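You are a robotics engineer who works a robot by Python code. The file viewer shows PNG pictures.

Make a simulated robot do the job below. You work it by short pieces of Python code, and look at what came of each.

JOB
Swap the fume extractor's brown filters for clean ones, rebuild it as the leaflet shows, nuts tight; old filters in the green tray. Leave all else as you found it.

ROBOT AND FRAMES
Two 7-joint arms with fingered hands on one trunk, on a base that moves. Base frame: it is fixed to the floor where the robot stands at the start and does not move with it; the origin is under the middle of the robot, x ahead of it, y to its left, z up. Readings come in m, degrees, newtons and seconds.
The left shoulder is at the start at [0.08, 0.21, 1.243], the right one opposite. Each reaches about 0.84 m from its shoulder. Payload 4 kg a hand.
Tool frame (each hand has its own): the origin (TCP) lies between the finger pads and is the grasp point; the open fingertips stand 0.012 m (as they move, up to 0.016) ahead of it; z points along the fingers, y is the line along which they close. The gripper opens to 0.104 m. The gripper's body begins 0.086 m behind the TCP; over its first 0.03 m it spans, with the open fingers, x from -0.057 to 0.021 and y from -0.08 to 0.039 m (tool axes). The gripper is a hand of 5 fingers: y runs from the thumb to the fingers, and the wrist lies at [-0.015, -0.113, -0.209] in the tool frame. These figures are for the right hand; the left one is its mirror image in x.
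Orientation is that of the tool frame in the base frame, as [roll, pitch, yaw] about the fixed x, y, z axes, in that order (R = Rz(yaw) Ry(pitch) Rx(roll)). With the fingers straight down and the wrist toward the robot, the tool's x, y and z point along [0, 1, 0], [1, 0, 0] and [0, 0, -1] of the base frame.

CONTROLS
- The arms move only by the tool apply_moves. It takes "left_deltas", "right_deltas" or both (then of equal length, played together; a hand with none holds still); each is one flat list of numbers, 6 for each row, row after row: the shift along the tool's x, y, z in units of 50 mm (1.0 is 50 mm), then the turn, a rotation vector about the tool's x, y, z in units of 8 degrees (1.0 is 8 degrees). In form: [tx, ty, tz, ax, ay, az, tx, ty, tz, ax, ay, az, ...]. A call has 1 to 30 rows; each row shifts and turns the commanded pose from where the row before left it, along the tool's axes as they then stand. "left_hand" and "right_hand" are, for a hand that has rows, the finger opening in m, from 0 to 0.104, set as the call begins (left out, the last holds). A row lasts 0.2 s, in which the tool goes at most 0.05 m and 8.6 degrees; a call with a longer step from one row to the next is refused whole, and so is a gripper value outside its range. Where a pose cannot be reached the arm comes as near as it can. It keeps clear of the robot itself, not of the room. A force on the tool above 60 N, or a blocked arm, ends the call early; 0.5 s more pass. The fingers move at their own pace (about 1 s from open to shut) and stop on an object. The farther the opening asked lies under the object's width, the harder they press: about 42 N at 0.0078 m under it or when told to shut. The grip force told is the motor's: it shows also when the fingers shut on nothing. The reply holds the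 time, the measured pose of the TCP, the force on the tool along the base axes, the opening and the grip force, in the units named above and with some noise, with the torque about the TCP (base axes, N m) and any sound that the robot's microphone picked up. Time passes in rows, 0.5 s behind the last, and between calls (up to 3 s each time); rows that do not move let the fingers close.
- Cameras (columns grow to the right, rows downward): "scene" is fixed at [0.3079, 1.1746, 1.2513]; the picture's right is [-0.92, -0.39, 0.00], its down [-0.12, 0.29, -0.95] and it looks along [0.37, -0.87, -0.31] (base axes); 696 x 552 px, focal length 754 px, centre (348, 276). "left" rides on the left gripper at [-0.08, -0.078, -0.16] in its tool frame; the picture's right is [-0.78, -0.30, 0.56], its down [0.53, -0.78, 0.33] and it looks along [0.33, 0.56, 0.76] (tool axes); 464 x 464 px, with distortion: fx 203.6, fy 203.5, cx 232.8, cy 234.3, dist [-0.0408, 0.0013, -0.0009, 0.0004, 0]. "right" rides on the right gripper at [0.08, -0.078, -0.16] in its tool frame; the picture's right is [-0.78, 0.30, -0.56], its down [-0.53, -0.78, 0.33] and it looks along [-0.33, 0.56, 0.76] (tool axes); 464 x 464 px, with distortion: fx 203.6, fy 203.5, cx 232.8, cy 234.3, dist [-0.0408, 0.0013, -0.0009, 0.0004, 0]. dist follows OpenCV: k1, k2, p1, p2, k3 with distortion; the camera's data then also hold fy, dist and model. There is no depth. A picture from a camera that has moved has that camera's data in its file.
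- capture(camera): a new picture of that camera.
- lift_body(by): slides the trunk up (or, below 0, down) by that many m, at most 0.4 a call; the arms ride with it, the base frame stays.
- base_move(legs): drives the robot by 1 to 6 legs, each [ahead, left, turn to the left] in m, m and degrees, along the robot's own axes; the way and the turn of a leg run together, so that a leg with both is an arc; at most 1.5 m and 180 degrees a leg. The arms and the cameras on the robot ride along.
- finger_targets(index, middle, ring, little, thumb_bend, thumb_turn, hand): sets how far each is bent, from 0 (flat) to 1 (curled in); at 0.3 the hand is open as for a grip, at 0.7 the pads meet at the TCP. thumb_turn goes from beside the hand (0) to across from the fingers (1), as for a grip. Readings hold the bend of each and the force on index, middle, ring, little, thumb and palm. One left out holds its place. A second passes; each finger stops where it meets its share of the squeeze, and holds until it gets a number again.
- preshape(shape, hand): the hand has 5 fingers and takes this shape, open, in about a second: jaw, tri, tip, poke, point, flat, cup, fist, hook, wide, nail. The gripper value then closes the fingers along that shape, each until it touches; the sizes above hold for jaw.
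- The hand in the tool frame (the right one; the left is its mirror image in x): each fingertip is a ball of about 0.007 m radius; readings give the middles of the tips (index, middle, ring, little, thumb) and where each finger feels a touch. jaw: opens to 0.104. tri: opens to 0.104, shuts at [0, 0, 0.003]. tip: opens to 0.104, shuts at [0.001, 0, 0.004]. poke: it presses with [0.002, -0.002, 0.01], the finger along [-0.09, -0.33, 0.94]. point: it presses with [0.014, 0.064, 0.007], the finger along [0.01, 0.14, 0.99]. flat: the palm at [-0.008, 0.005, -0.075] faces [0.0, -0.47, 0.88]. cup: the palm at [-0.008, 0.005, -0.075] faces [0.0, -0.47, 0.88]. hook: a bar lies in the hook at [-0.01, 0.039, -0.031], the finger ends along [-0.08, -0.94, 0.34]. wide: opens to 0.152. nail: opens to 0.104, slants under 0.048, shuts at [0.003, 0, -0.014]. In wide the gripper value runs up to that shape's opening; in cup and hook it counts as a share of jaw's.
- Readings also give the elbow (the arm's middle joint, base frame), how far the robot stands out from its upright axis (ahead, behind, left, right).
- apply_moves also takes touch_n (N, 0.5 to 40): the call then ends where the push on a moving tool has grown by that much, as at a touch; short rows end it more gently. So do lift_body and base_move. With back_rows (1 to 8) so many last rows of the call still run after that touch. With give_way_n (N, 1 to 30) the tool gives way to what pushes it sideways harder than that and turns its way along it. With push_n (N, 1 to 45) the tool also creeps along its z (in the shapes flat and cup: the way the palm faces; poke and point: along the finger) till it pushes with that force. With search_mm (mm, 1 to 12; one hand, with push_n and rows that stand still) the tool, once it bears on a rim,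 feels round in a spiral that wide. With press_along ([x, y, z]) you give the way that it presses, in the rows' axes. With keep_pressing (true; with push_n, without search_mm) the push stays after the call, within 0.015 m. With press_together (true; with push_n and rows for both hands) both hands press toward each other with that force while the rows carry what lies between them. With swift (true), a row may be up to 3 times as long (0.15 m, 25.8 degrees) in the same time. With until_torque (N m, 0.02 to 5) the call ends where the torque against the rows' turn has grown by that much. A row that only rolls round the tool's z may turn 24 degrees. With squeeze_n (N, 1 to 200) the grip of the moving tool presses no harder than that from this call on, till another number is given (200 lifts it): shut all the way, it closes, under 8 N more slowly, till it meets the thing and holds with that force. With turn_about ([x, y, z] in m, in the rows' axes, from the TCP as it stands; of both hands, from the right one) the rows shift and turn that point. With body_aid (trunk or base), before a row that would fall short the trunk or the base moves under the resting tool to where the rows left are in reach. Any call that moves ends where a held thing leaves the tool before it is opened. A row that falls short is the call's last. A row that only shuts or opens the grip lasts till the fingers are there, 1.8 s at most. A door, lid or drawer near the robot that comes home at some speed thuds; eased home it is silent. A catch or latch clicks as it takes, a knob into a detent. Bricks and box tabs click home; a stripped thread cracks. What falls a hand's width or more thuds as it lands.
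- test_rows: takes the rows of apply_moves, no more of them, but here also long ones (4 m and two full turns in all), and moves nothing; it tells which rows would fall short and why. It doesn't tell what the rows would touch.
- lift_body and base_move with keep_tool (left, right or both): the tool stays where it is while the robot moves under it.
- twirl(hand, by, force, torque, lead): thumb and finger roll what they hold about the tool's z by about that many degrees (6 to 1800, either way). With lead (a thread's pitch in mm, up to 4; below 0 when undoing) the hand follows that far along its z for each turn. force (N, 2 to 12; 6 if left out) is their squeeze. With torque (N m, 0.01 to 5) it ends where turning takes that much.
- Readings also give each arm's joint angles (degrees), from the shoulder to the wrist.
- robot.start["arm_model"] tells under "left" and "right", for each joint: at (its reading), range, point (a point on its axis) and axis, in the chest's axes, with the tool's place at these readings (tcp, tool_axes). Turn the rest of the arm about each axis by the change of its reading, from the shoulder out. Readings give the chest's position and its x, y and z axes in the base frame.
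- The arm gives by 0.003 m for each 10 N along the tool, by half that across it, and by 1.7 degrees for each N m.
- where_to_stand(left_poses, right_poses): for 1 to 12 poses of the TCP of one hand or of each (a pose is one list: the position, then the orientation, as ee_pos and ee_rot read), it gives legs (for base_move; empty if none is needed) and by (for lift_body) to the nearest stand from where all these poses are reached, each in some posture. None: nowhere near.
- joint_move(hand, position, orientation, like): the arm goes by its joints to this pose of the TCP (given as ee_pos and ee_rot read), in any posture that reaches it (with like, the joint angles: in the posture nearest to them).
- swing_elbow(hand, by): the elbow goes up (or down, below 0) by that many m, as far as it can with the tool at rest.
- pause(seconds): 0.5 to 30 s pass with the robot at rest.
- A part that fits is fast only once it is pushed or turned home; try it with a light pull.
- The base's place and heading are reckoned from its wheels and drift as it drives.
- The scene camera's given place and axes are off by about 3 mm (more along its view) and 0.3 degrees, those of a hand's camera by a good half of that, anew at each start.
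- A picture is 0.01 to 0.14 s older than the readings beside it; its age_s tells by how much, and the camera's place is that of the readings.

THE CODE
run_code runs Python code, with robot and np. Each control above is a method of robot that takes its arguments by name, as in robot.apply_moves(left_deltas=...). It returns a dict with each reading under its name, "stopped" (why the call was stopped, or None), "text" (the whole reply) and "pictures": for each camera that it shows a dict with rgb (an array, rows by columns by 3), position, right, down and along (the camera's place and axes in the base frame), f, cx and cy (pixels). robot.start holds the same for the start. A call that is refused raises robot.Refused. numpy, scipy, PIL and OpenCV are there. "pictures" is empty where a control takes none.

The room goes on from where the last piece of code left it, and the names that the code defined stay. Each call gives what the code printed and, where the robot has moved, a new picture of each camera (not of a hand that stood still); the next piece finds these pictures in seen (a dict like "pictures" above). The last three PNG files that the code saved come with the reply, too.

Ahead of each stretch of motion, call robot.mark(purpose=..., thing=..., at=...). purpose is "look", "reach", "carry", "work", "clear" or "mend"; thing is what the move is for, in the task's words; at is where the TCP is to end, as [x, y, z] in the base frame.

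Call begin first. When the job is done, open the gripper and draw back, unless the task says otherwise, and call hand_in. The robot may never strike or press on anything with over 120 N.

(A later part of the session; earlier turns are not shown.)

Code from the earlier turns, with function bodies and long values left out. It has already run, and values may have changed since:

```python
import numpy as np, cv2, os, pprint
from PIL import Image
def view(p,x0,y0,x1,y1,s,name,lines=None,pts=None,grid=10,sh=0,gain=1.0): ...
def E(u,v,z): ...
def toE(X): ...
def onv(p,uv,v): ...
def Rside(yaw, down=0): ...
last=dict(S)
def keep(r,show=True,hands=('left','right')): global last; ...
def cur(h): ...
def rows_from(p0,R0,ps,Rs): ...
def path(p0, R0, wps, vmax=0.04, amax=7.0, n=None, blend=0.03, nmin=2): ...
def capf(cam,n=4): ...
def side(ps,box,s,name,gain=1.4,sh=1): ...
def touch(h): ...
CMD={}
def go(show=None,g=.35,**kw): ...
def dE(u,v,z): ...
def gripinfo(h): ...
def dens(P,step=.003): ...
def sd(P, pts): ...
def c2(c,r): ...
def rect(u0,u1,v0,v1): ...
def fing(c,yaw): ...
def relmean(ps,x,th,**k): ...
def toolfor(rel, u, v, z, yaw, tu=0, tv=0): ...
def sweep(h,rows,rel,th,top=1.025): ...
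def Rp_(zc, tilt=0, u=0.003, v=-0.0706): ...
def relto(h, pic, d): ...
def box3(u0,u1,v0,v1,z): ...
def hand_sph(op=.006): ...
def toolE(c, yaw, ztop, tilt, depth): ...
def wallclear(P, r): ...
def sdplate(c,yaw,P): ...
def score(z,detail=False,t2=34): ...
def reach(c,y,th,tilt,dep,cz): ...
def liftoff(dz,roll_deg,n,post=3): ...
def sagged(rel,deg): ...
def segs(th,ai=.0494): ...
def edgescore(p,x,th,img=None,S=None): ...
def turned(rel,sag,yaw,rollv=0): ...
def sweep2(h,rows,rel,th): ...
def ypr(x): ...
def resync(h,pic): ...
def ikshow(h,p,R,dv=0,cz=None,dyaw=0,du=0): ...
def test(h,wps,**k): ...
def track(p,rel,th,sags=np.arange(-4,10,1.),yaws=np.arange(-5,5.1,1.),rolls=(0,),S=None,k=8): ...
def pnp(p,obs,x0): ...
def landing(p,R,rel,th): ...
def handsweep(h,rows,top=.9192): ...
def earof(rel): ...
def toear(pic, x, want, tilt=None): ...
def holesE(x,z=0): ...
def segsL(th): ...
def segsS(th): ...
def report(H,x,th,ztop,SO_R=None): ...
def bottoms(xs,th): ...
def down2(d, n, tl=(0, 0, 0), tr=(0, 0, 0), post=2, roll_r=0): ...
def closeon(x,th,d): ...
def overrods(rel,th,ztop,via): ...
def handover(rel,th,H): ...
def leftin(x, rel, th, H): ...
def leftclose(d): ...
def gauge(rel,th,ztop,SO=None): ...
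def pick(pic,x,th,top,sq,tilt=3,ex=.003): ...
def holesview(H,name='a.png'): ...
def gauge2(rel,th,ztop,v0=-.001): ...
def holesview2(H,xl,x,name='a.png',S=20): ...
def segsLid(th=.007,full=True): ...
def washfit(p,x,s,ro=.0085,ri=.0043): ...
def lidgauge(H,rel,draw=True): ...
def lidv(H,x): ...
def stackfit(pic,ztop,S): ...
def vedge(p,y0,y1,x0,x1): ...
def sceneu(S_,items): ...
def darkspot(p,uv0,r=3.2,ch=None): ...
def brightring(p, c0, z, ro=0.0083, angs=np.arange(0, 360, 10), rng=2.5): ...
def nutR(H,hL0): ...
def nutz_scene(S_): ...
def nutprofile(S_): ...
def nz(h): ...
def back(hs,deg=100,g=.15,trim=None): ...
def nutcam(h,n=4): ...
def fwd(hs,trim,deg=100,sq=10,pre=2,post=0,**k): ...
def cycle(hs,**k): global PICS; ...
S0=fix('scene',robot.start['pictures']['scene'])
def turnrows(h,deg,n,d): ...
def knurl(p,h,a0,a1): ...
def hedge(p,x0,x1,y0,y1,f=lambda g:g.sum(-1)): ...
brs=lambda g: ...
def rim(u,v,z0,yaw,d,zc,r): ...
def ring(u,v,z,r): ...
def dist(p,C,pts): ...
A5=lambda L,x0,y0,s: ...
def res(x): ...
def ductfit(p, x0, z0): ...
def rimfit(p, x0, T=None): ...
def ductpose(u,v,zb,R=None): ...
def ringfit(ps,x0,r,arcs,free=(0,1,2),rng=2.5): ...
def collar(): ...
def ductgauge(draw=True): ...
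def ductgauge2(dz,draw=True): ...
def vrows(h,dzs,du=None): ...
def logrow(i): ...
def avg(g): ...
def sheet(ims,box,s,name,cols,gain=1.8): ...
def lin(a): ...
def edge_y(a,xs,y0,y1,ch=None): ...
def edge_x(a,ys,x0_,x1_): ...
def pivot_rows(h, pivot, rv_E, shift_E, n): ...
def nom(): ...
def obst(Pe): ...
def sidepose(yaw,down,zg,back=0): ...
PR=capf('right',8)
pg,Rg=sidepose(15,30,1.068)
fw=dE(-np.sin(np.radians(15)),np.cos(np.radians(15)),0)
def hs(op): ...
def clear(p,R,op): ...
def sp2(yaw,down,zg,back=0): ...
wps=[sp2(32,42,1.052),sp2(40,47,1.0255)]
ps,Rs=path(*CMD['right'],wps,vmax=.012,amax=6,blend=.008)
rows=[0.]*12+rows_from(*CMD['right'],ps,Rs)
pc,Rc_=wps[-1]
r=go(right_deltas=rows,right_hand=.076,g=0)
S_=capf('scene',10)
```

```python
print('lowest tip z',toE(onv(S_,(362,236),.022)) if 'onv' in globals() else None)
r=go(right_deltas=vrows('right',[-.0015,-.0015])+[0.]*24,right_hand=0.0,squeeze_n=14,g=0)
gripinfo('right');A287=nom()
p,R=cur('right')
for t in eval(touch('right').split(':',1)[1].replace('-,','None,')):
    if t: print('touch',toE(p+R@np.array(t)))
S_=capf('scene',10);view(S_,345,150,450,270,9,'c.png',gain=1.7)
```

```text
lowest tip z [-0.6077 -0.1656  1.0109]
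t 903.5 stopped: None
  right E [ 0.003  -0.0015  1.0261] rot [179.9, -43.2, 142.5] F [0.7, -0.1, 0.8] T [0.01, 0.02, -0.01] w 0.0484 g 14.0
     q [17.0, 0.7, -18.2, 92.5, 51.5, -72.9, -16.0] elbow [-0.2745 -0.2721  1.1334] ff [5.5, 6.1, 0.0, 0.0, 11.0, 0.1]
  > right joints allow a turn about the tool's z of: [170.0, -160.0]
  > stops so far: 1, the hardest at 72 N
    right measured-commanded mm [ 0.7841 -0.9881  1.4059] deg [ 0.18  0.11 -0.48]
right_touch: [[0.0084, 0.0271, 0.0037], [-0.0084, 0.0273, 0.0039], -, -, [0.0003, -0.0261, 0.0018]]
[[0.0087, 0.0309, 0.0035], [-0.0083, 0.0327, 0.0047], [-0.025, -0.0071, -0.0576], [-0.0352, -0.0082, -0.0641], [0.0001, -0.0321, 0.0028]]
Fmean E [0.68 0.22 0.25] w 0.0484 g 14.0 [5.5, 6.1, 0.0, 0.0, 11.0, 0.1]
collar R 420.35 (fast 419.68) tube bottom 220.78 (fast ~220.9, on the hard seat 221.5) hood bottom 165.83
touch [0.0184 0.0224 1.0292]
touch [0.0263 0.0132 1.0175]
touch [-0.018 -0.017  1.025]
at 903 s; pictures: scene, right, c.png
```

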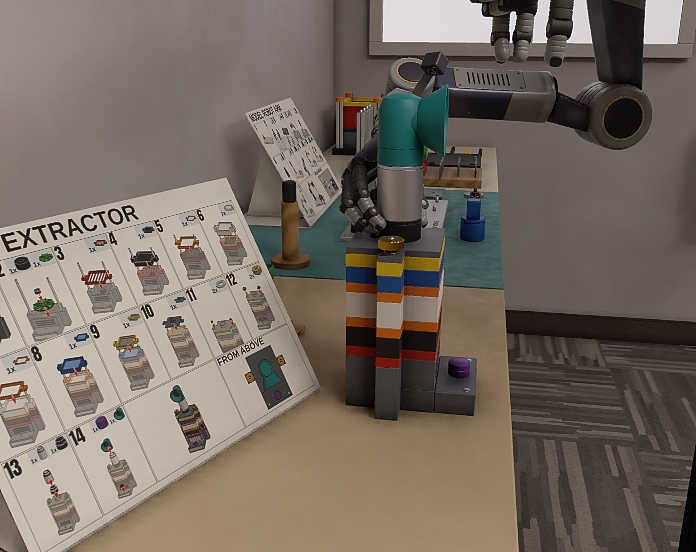

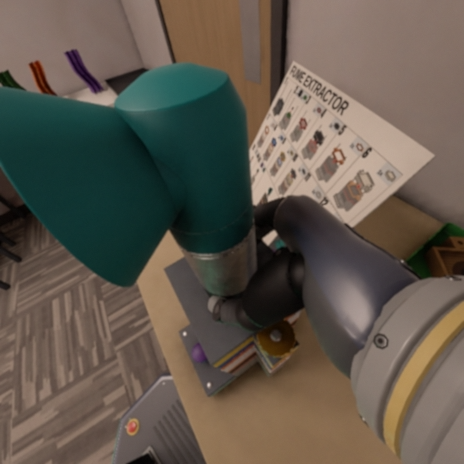

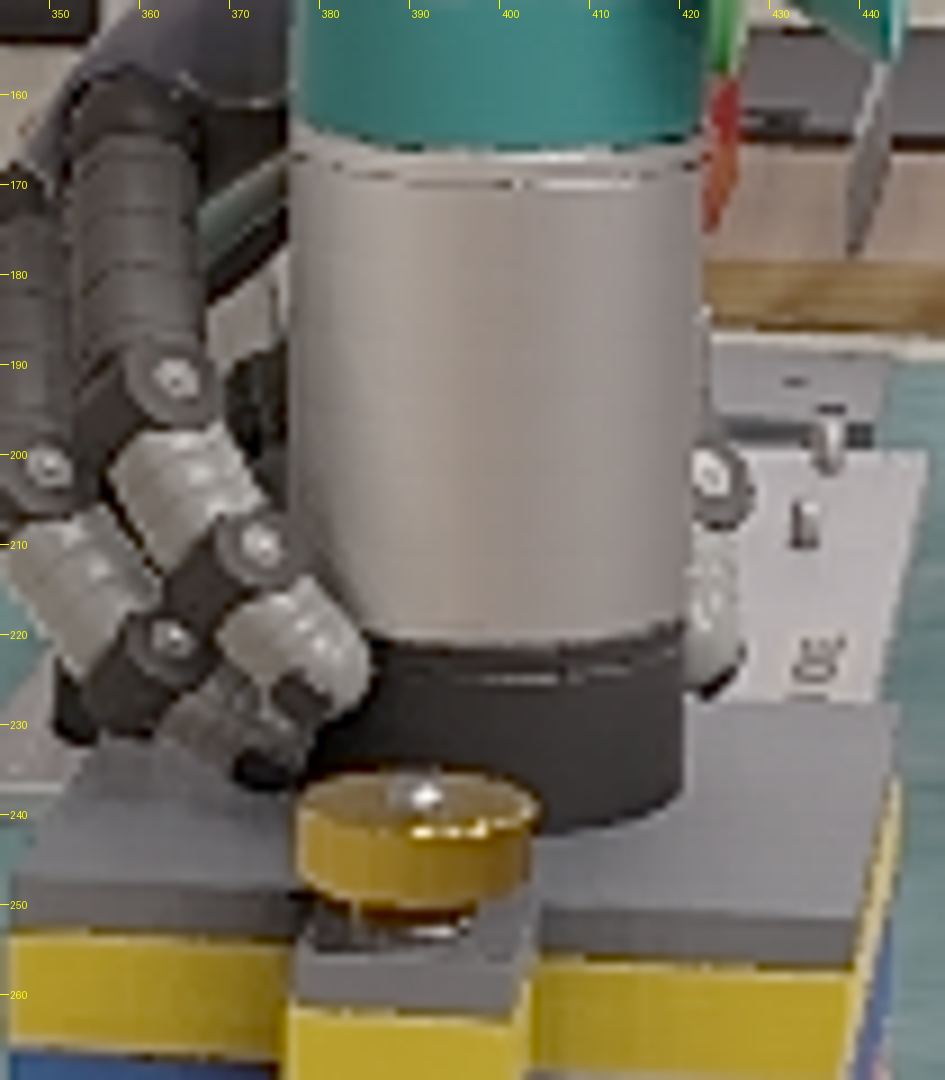

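```python
fw2=dE(-np.sin(np.radians(40)),np.cos(np.radians(40)),0)
robot.mark(purpose='work',thing='press the collar home on the lid',at=[float(x) for x in cur('right')[0]-[0,0,.001]])
r=go(right_deltas=vrows('right',[-.0003,-.0007],du=dE(.0007,.0001,0))+vrows('right',[-.001,-.001,-.0004],du=fw2*.0003)+[0.]*30,g=0)
gripinfo('right');A288=nom()
```

```text
t 905.6 stopped: None
  right E [ 0.0041 -0.0015  1.0262] rot [179.5, -43.3, 142.9] F [0.5, 1.5, 5.6] T [0.04, -0.03, 0.03] w 0.0469 g 14.2
     q [16.9, 1.0, -18.2, 92.0, 51.9, -72.6, -16.2] elbow [-0.273  -0.2711  1.1307] ff [6.9, 7.6, 0.0, 0.0, 14.0, 0.0]
  > right joints allow a turn about the tool's z of: [170.0, -150.0]
  > heard: snap
  > stops so far: 1, the hardest at 72 N
    right measured-commanded mm [ 1.3923 -1.3611  4.9064] deg [ 0.47  0.02 -0.35]
right_touch: [[0.0091, 0.0258, 0.0043], [-0.0086, 0.0269, 0.0036], -, -, [0.0015, -0.0265, 0.0036]]
[[0.0087, 0.0309, 0.0035], [-0.0087, 0.031, 0.0044], [-0.0248, -0.0051, -0.0653], [-0.0375, -0.006, -0.0698], [0.0009, -0.0314, 0.003]]
Fmean E [0.76 0.37 6.36] w 0.0469 g 14.2 [6.9, 7.6, 0.0, 0.0, 14.0, 0.0]
collar R 419.75 (fast 419.68) tube bottom 220.75 (fast ~220.9, on the hard seat 221.5) hood bottom 165.85
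at 906 s; pictures: scene
```

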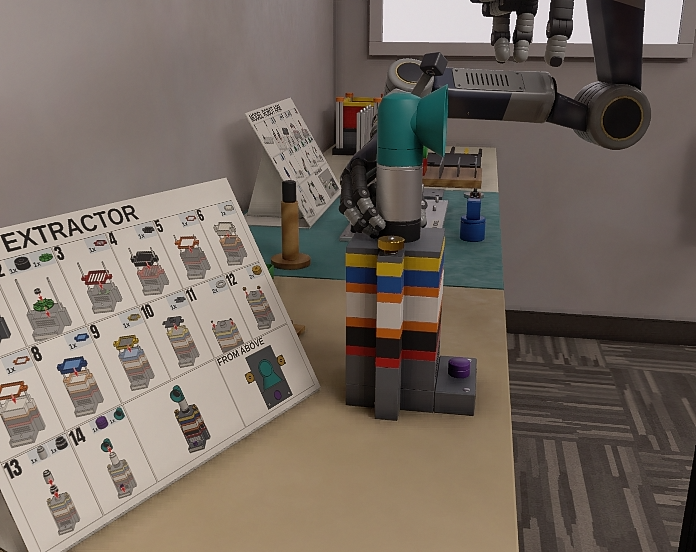

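```python
robot.mark(purpose='work',thing='check the collar with a light pull',at=[float(x) for x in cur('right')[0]+[0,0,.0005]])
r=go(right_deltas=vrows('right',[.0008,.0013,.0013,.001,.0005],du=-fw2*.0004)+[0.]*30,g=0)
gripinfo('right');A289=nom()
```

```text
t 907.7 stopped: None
  right E [ 0.0032 -0.0002  1.0266] rot [-179.9, -43.1, 142.4] F [1.4, 1.3, -2.4] T [-0.03, 0.01, -0.01] w 0.0469 g 14.1
     q [16.8, 0.7, -18.2, 92.7, 51.4, -72.8, -15.6] elbow [-0.2782 -0.2747  1.1314] ff [7.3, 8.3, 0.1, 0.0, 12.5, 0.1]
  > right joints allow a turn about the tool's z of: [170.0, -160.0]
  > stops so far: 1, the hardest at 72 N
    right measured-commanded mm [0.2021 0.2443 0.4045] deg [ 0.    0.12 -0.44]
right_touch: [[0.0079, 0.0257, 0.0037], [-0.0081, 0.0271, 0.0038], -, -, [-0.0004, -0.0266, 0.0033]]
[[0.0086, 0.0303, 0.004], [-0.0084, 0.0325, 0.0044], [-0.0248, -0.0051, -0.0653], [-0.0375, -0.006, -0.0698], [-0.0007, -0.0325, 0.0028]]
Fmean E [ 2.36  1.6  -2.66] w 0.0469 g 14.1 [7.3, 8.3, 0.1, 0.0, 12.5, 0.1]
collar R 419.69 (fast 419.68) tube bottom 220.78 (fast ~220.9, on the hard seat 221.5) hood bottom 165.73
at 908 s; pictures: scene
```

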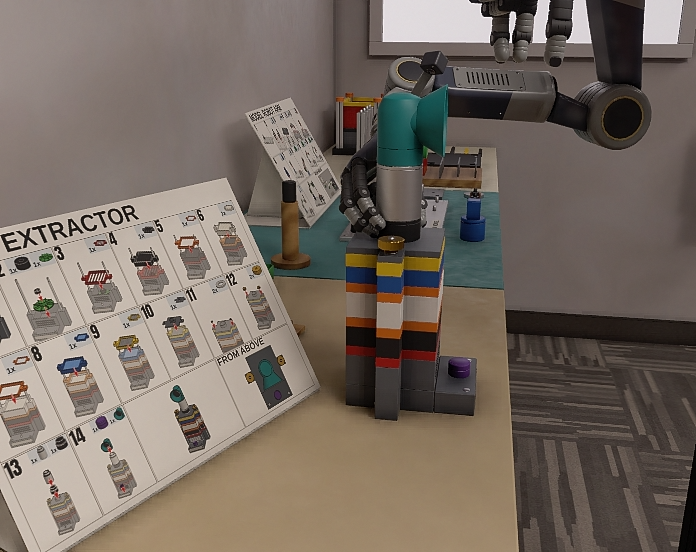

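```python
p,R=cur('right');CMD['right']=(p,R)
p1=p+dE(.0005,.0003,-.001)
w1=(p1-R[:,2]*.075,R);w2=(E(.02,-.19,1.13),Rside(25,50))
ps,Rs=path(p1,R,[w1,w2],vmax=.028,blend=.02)
for q,Q in zip(ps,Rs): print(toE(q).round(4),clear(q,Q,.027))
rows=rows_from(p,R,[p1,p1]+ps,[R,R]+Rs)
t=robot.test_rows(right_deltas=rows)['text'].split('\n')[0];print(len(rows)//6,t)
assert t.startswith('every') and all(min(clear(q,Q,.027).values())>=3 for q,Q in zip(ps,Rs))
robot.mark(purpose='clear',thing='the rebuilt extractor',at=[float(x) for x in w2[0]])
r=go(right_deltas=rows,right_hand=.082)
A290=nom()
SF=capf('scene',16)
side([S0,SF],(325,65,495,430),3.2,'c.png',gain=1.2)
```

```text
[ 0.0073 -0.0042  1.0316] {'hood': 19, 'tube': 9, 'nut': 17, 'lid': 10, 'cone': 44}
[ 0.0181 -0.0173  1.0497] {'hood': 24, 'tube': 15, 'nut': 17, 'lid': 28, 'cone': 60}
[ 0.0299 -0.0324  1.0699] {'hood': 33, 'tube': 25, 'nut': 32, 'lid': 48, 'cone': 64}
[ 0.0345 -0.0531  1.0845] {'hood': 34, 'tube': 33, 'nut': 46, 'lid': 62, 'cone': 69}
[ 0.0321 -0.0793  1.0935] {'hood': 44, 'tube': 44, 'nut': 59, 'lid': 71, 'cone': 81}
[ 0.0292 -0.1058  1.1022] {'hood': 62, 'tube': 62, 'nut': 78, 'lid': 80, 'cone': 95}
[ 0.0263 -0.1323  1.111 ] {'hood': 84, 'tube': 85, 'nut': 92, 'lid': 89, 'cone': 108}
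[ 0.0234 -0.1588  1.1197] {'hood': 108, 'tube': 111, 'nut': 110, 'lid': 98, 'cone': 126}
[ 0.0208 -0.1822  1.1274] {'hood': 130, 'tube': 134, 'nut': 128, 'lid': 106, 'cone': 145}
[ 0.02 -0.19  1.13] {'hood': 138, 'tube': 142, 'nut': 134, 'lid': 108, 'cone': 152}
12 every row is in reach
t 910.5 stopped: None
  right E [ 0.0206 -0.1907  1.1314] rot [179.7, -40.0, 128.3] F [-0.2, 1.0, 0.3] T [0.02, 0.0, 0.01] w 0.0836 g 0.0
     q [36.9, 3.9, 1.0, 112.2, 55.2, -105.0, -14.2] elbow [-0.2636 -0.2673  1.13  ] ff [0.1, 0.1, 0.0, 0.0, 0.0, 0.0]
  > right joints allow a turn about the tool's z of: [50.0, -180.0]
  > stops so far: 1, the hardest at 72 N
    right measured-commanded mm [ 0.5875 -0.7036  1.4   ] deg [ 0.14 -0.18  0.2 ]
collar R 419.68 (fast 419.68) tube bottom 220.75 (fast ~220.9, on the hard seat 221.5) hood bottom 165.81
at 911 s; pictures: scene, right, c.png
```

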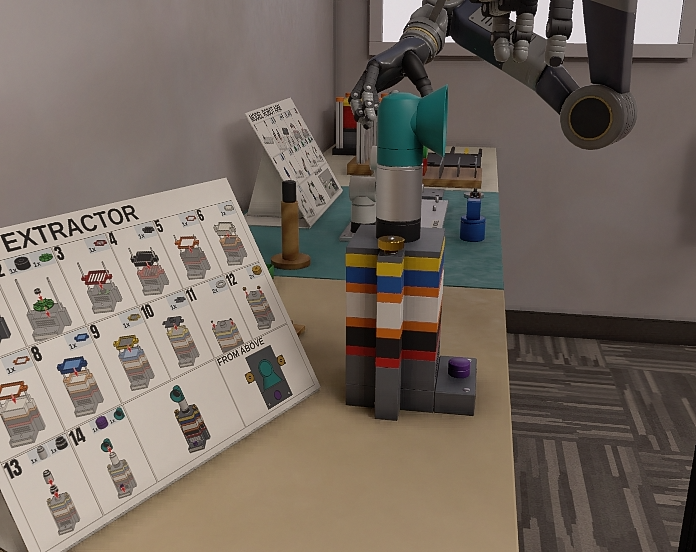

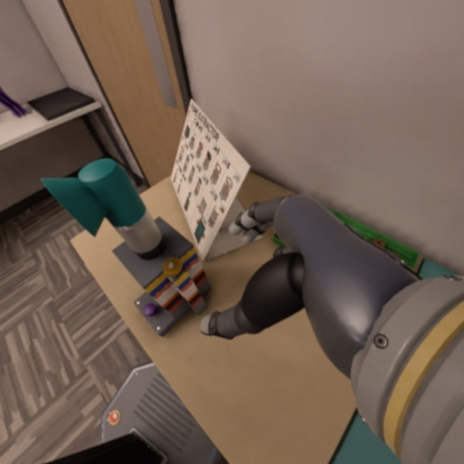

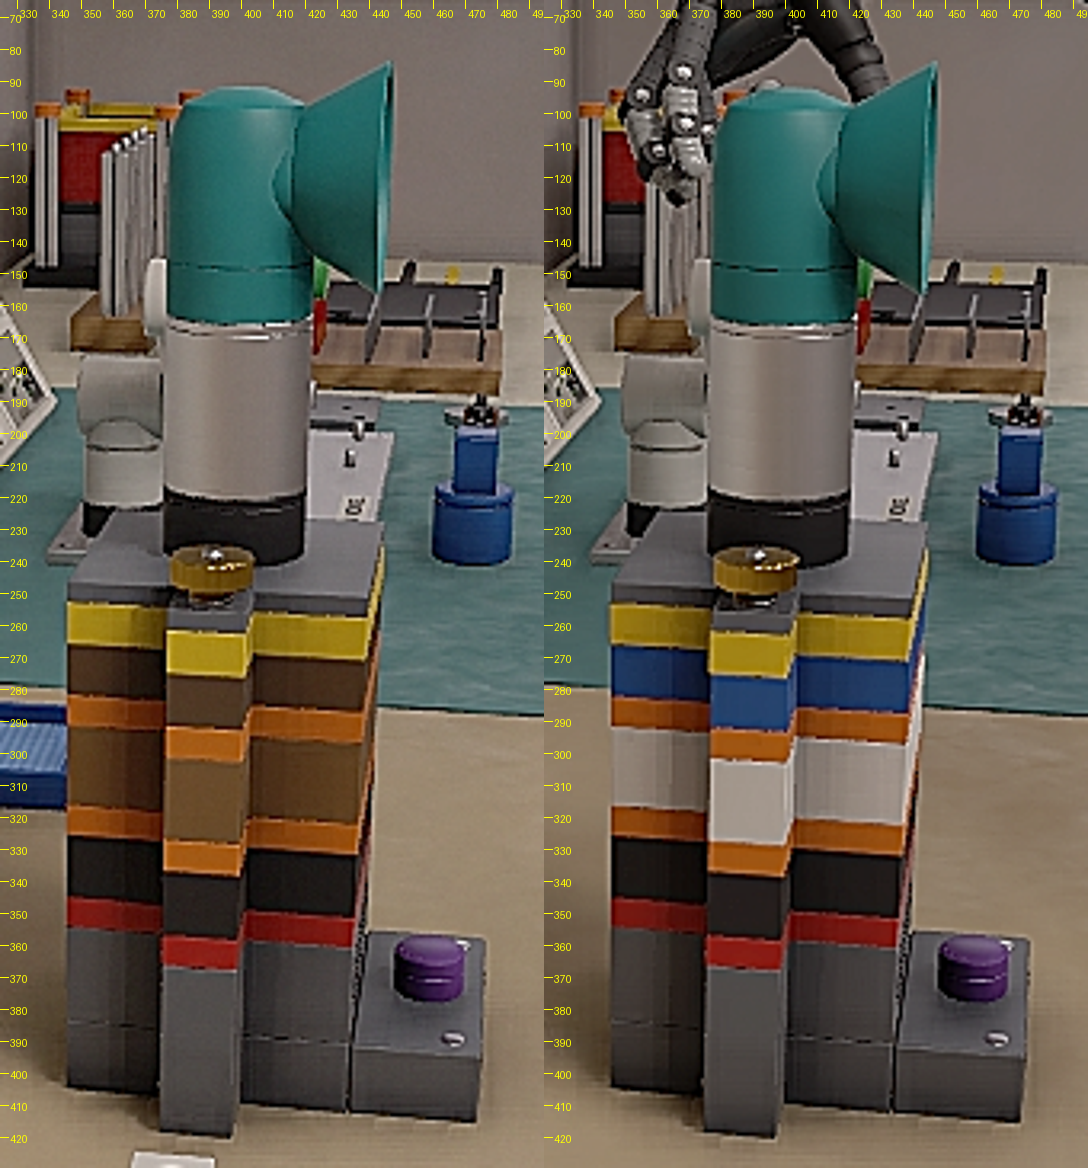

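```python
r=robot.pause(seconds=2.0);keep(r,show=False);print([l for l in r['text'].split('\n') if 'heard' in l or 'stops so far' in l]);nom()
a=Image.fromarray(np.array(robot.start['pictures']['scene']['rgb']));b=Image.fromarray(capf('scene',6)['rgb'])
o=Image.new('RGB',(1392,552));o.paste(a,(0,0));o.paste(b,(696,0));o.save('c.png')
view(PR,330,150,464,290,7,'d.png',gain=1.3)
view(capf('right',8),20,130,464,400,2.6,'e.png',gain=1.3)
```

```text
['stops so far: 1, the hardest at 72 N']
collar R 419.69 (fast 419.68) tube bottom 220.76 (fast ~220.9, on the hard seat 221.5) hood bottom 165.74
at 913 s; pictures: scene, c.png, d.png, e.png
```

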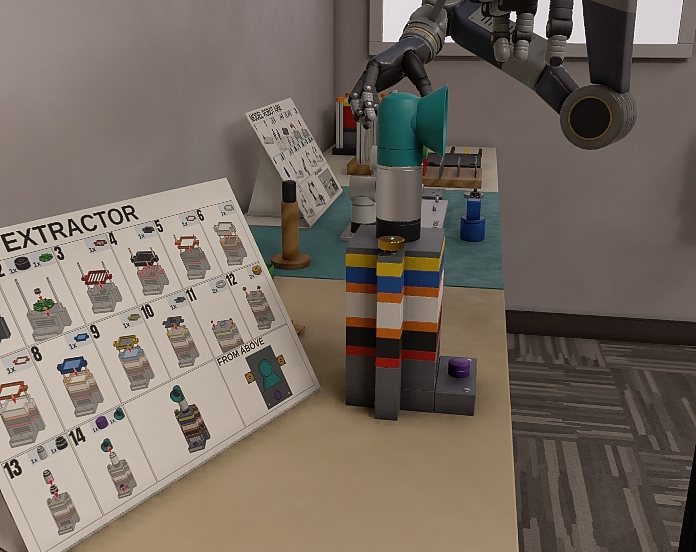

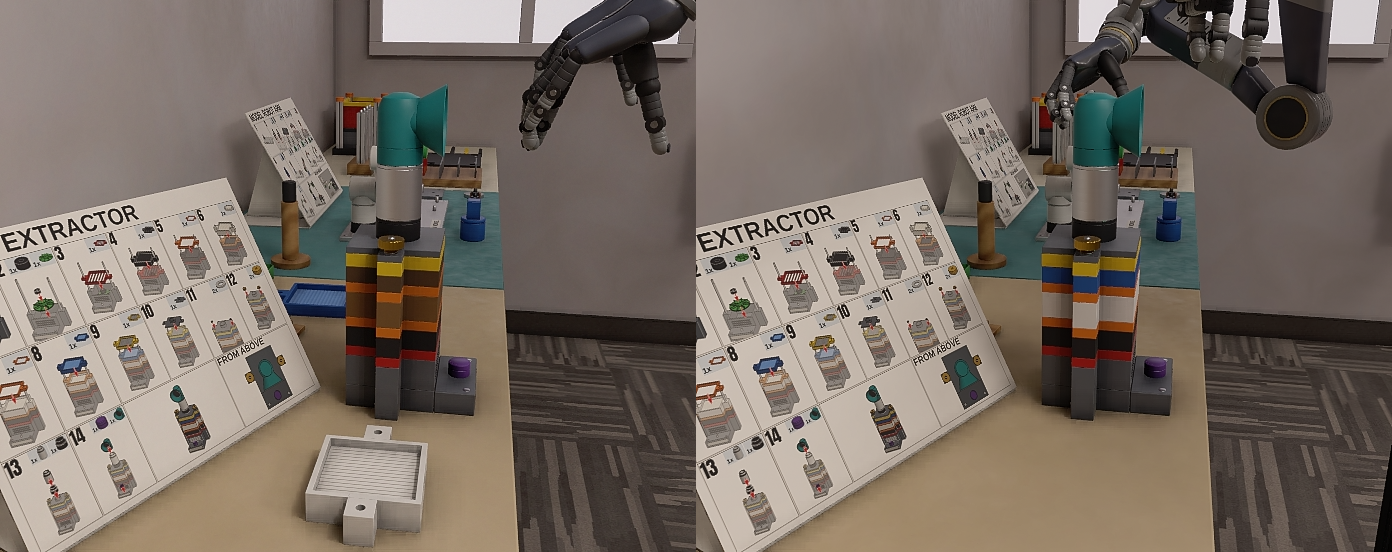

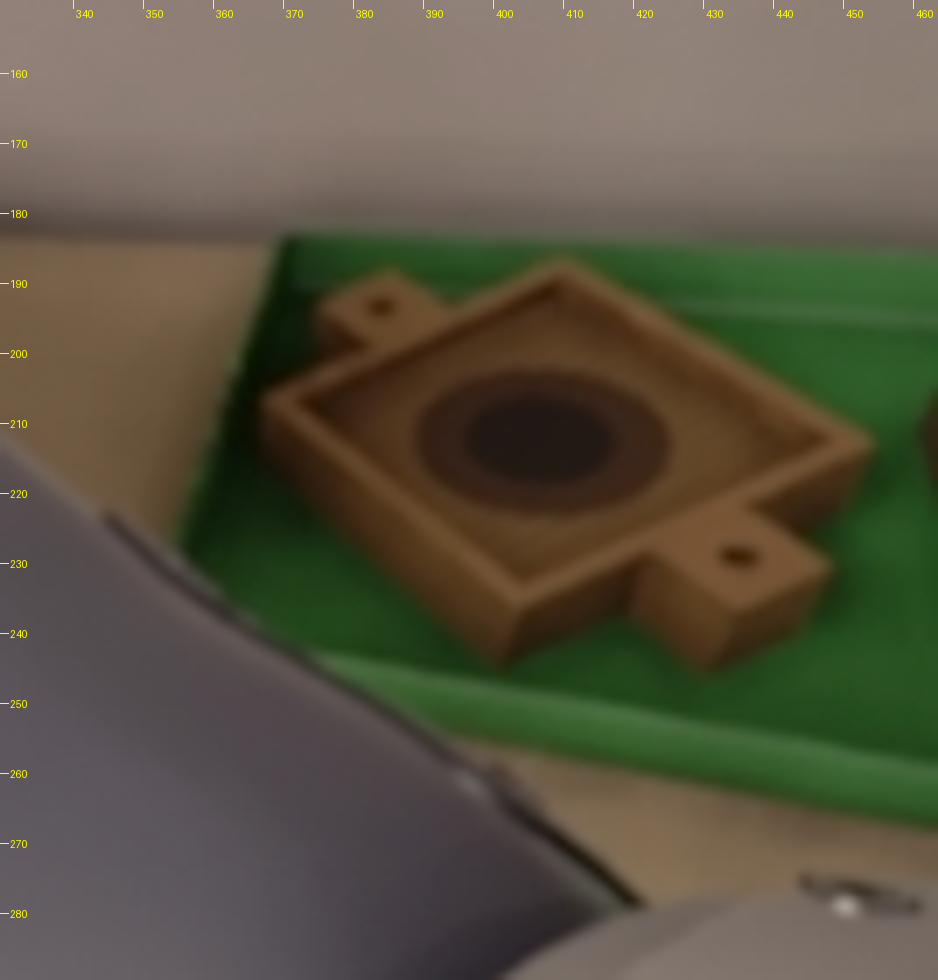

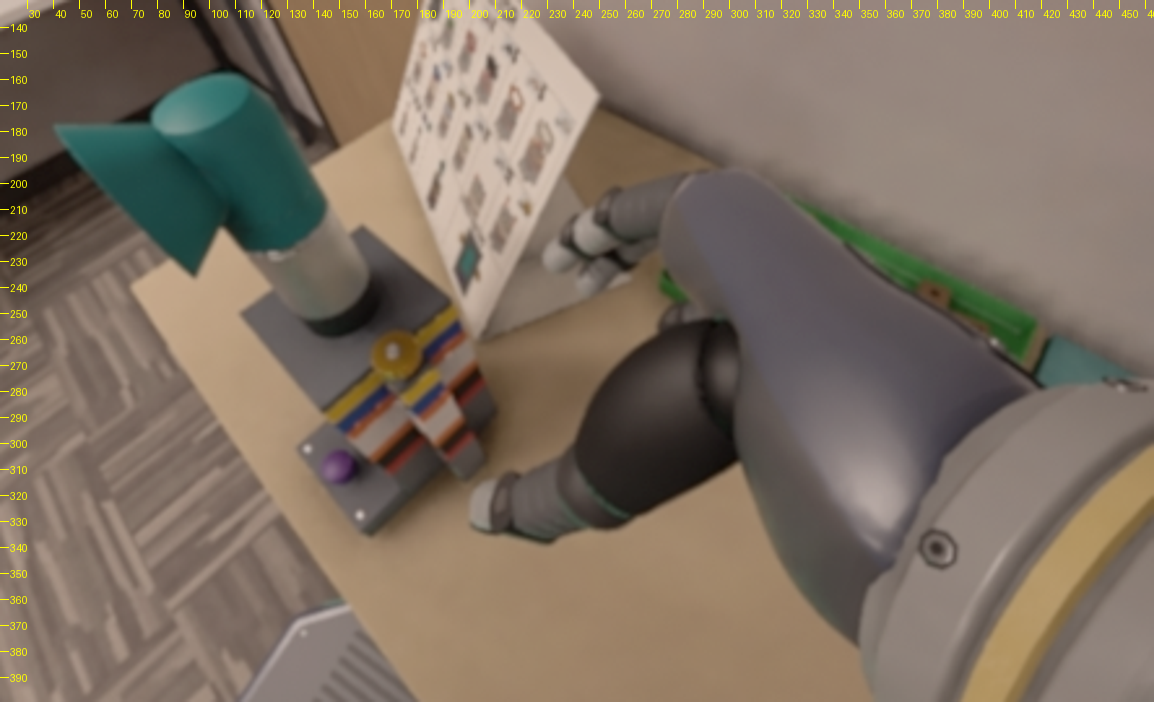

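Request:
hand_in()

```text
Handed in.
```

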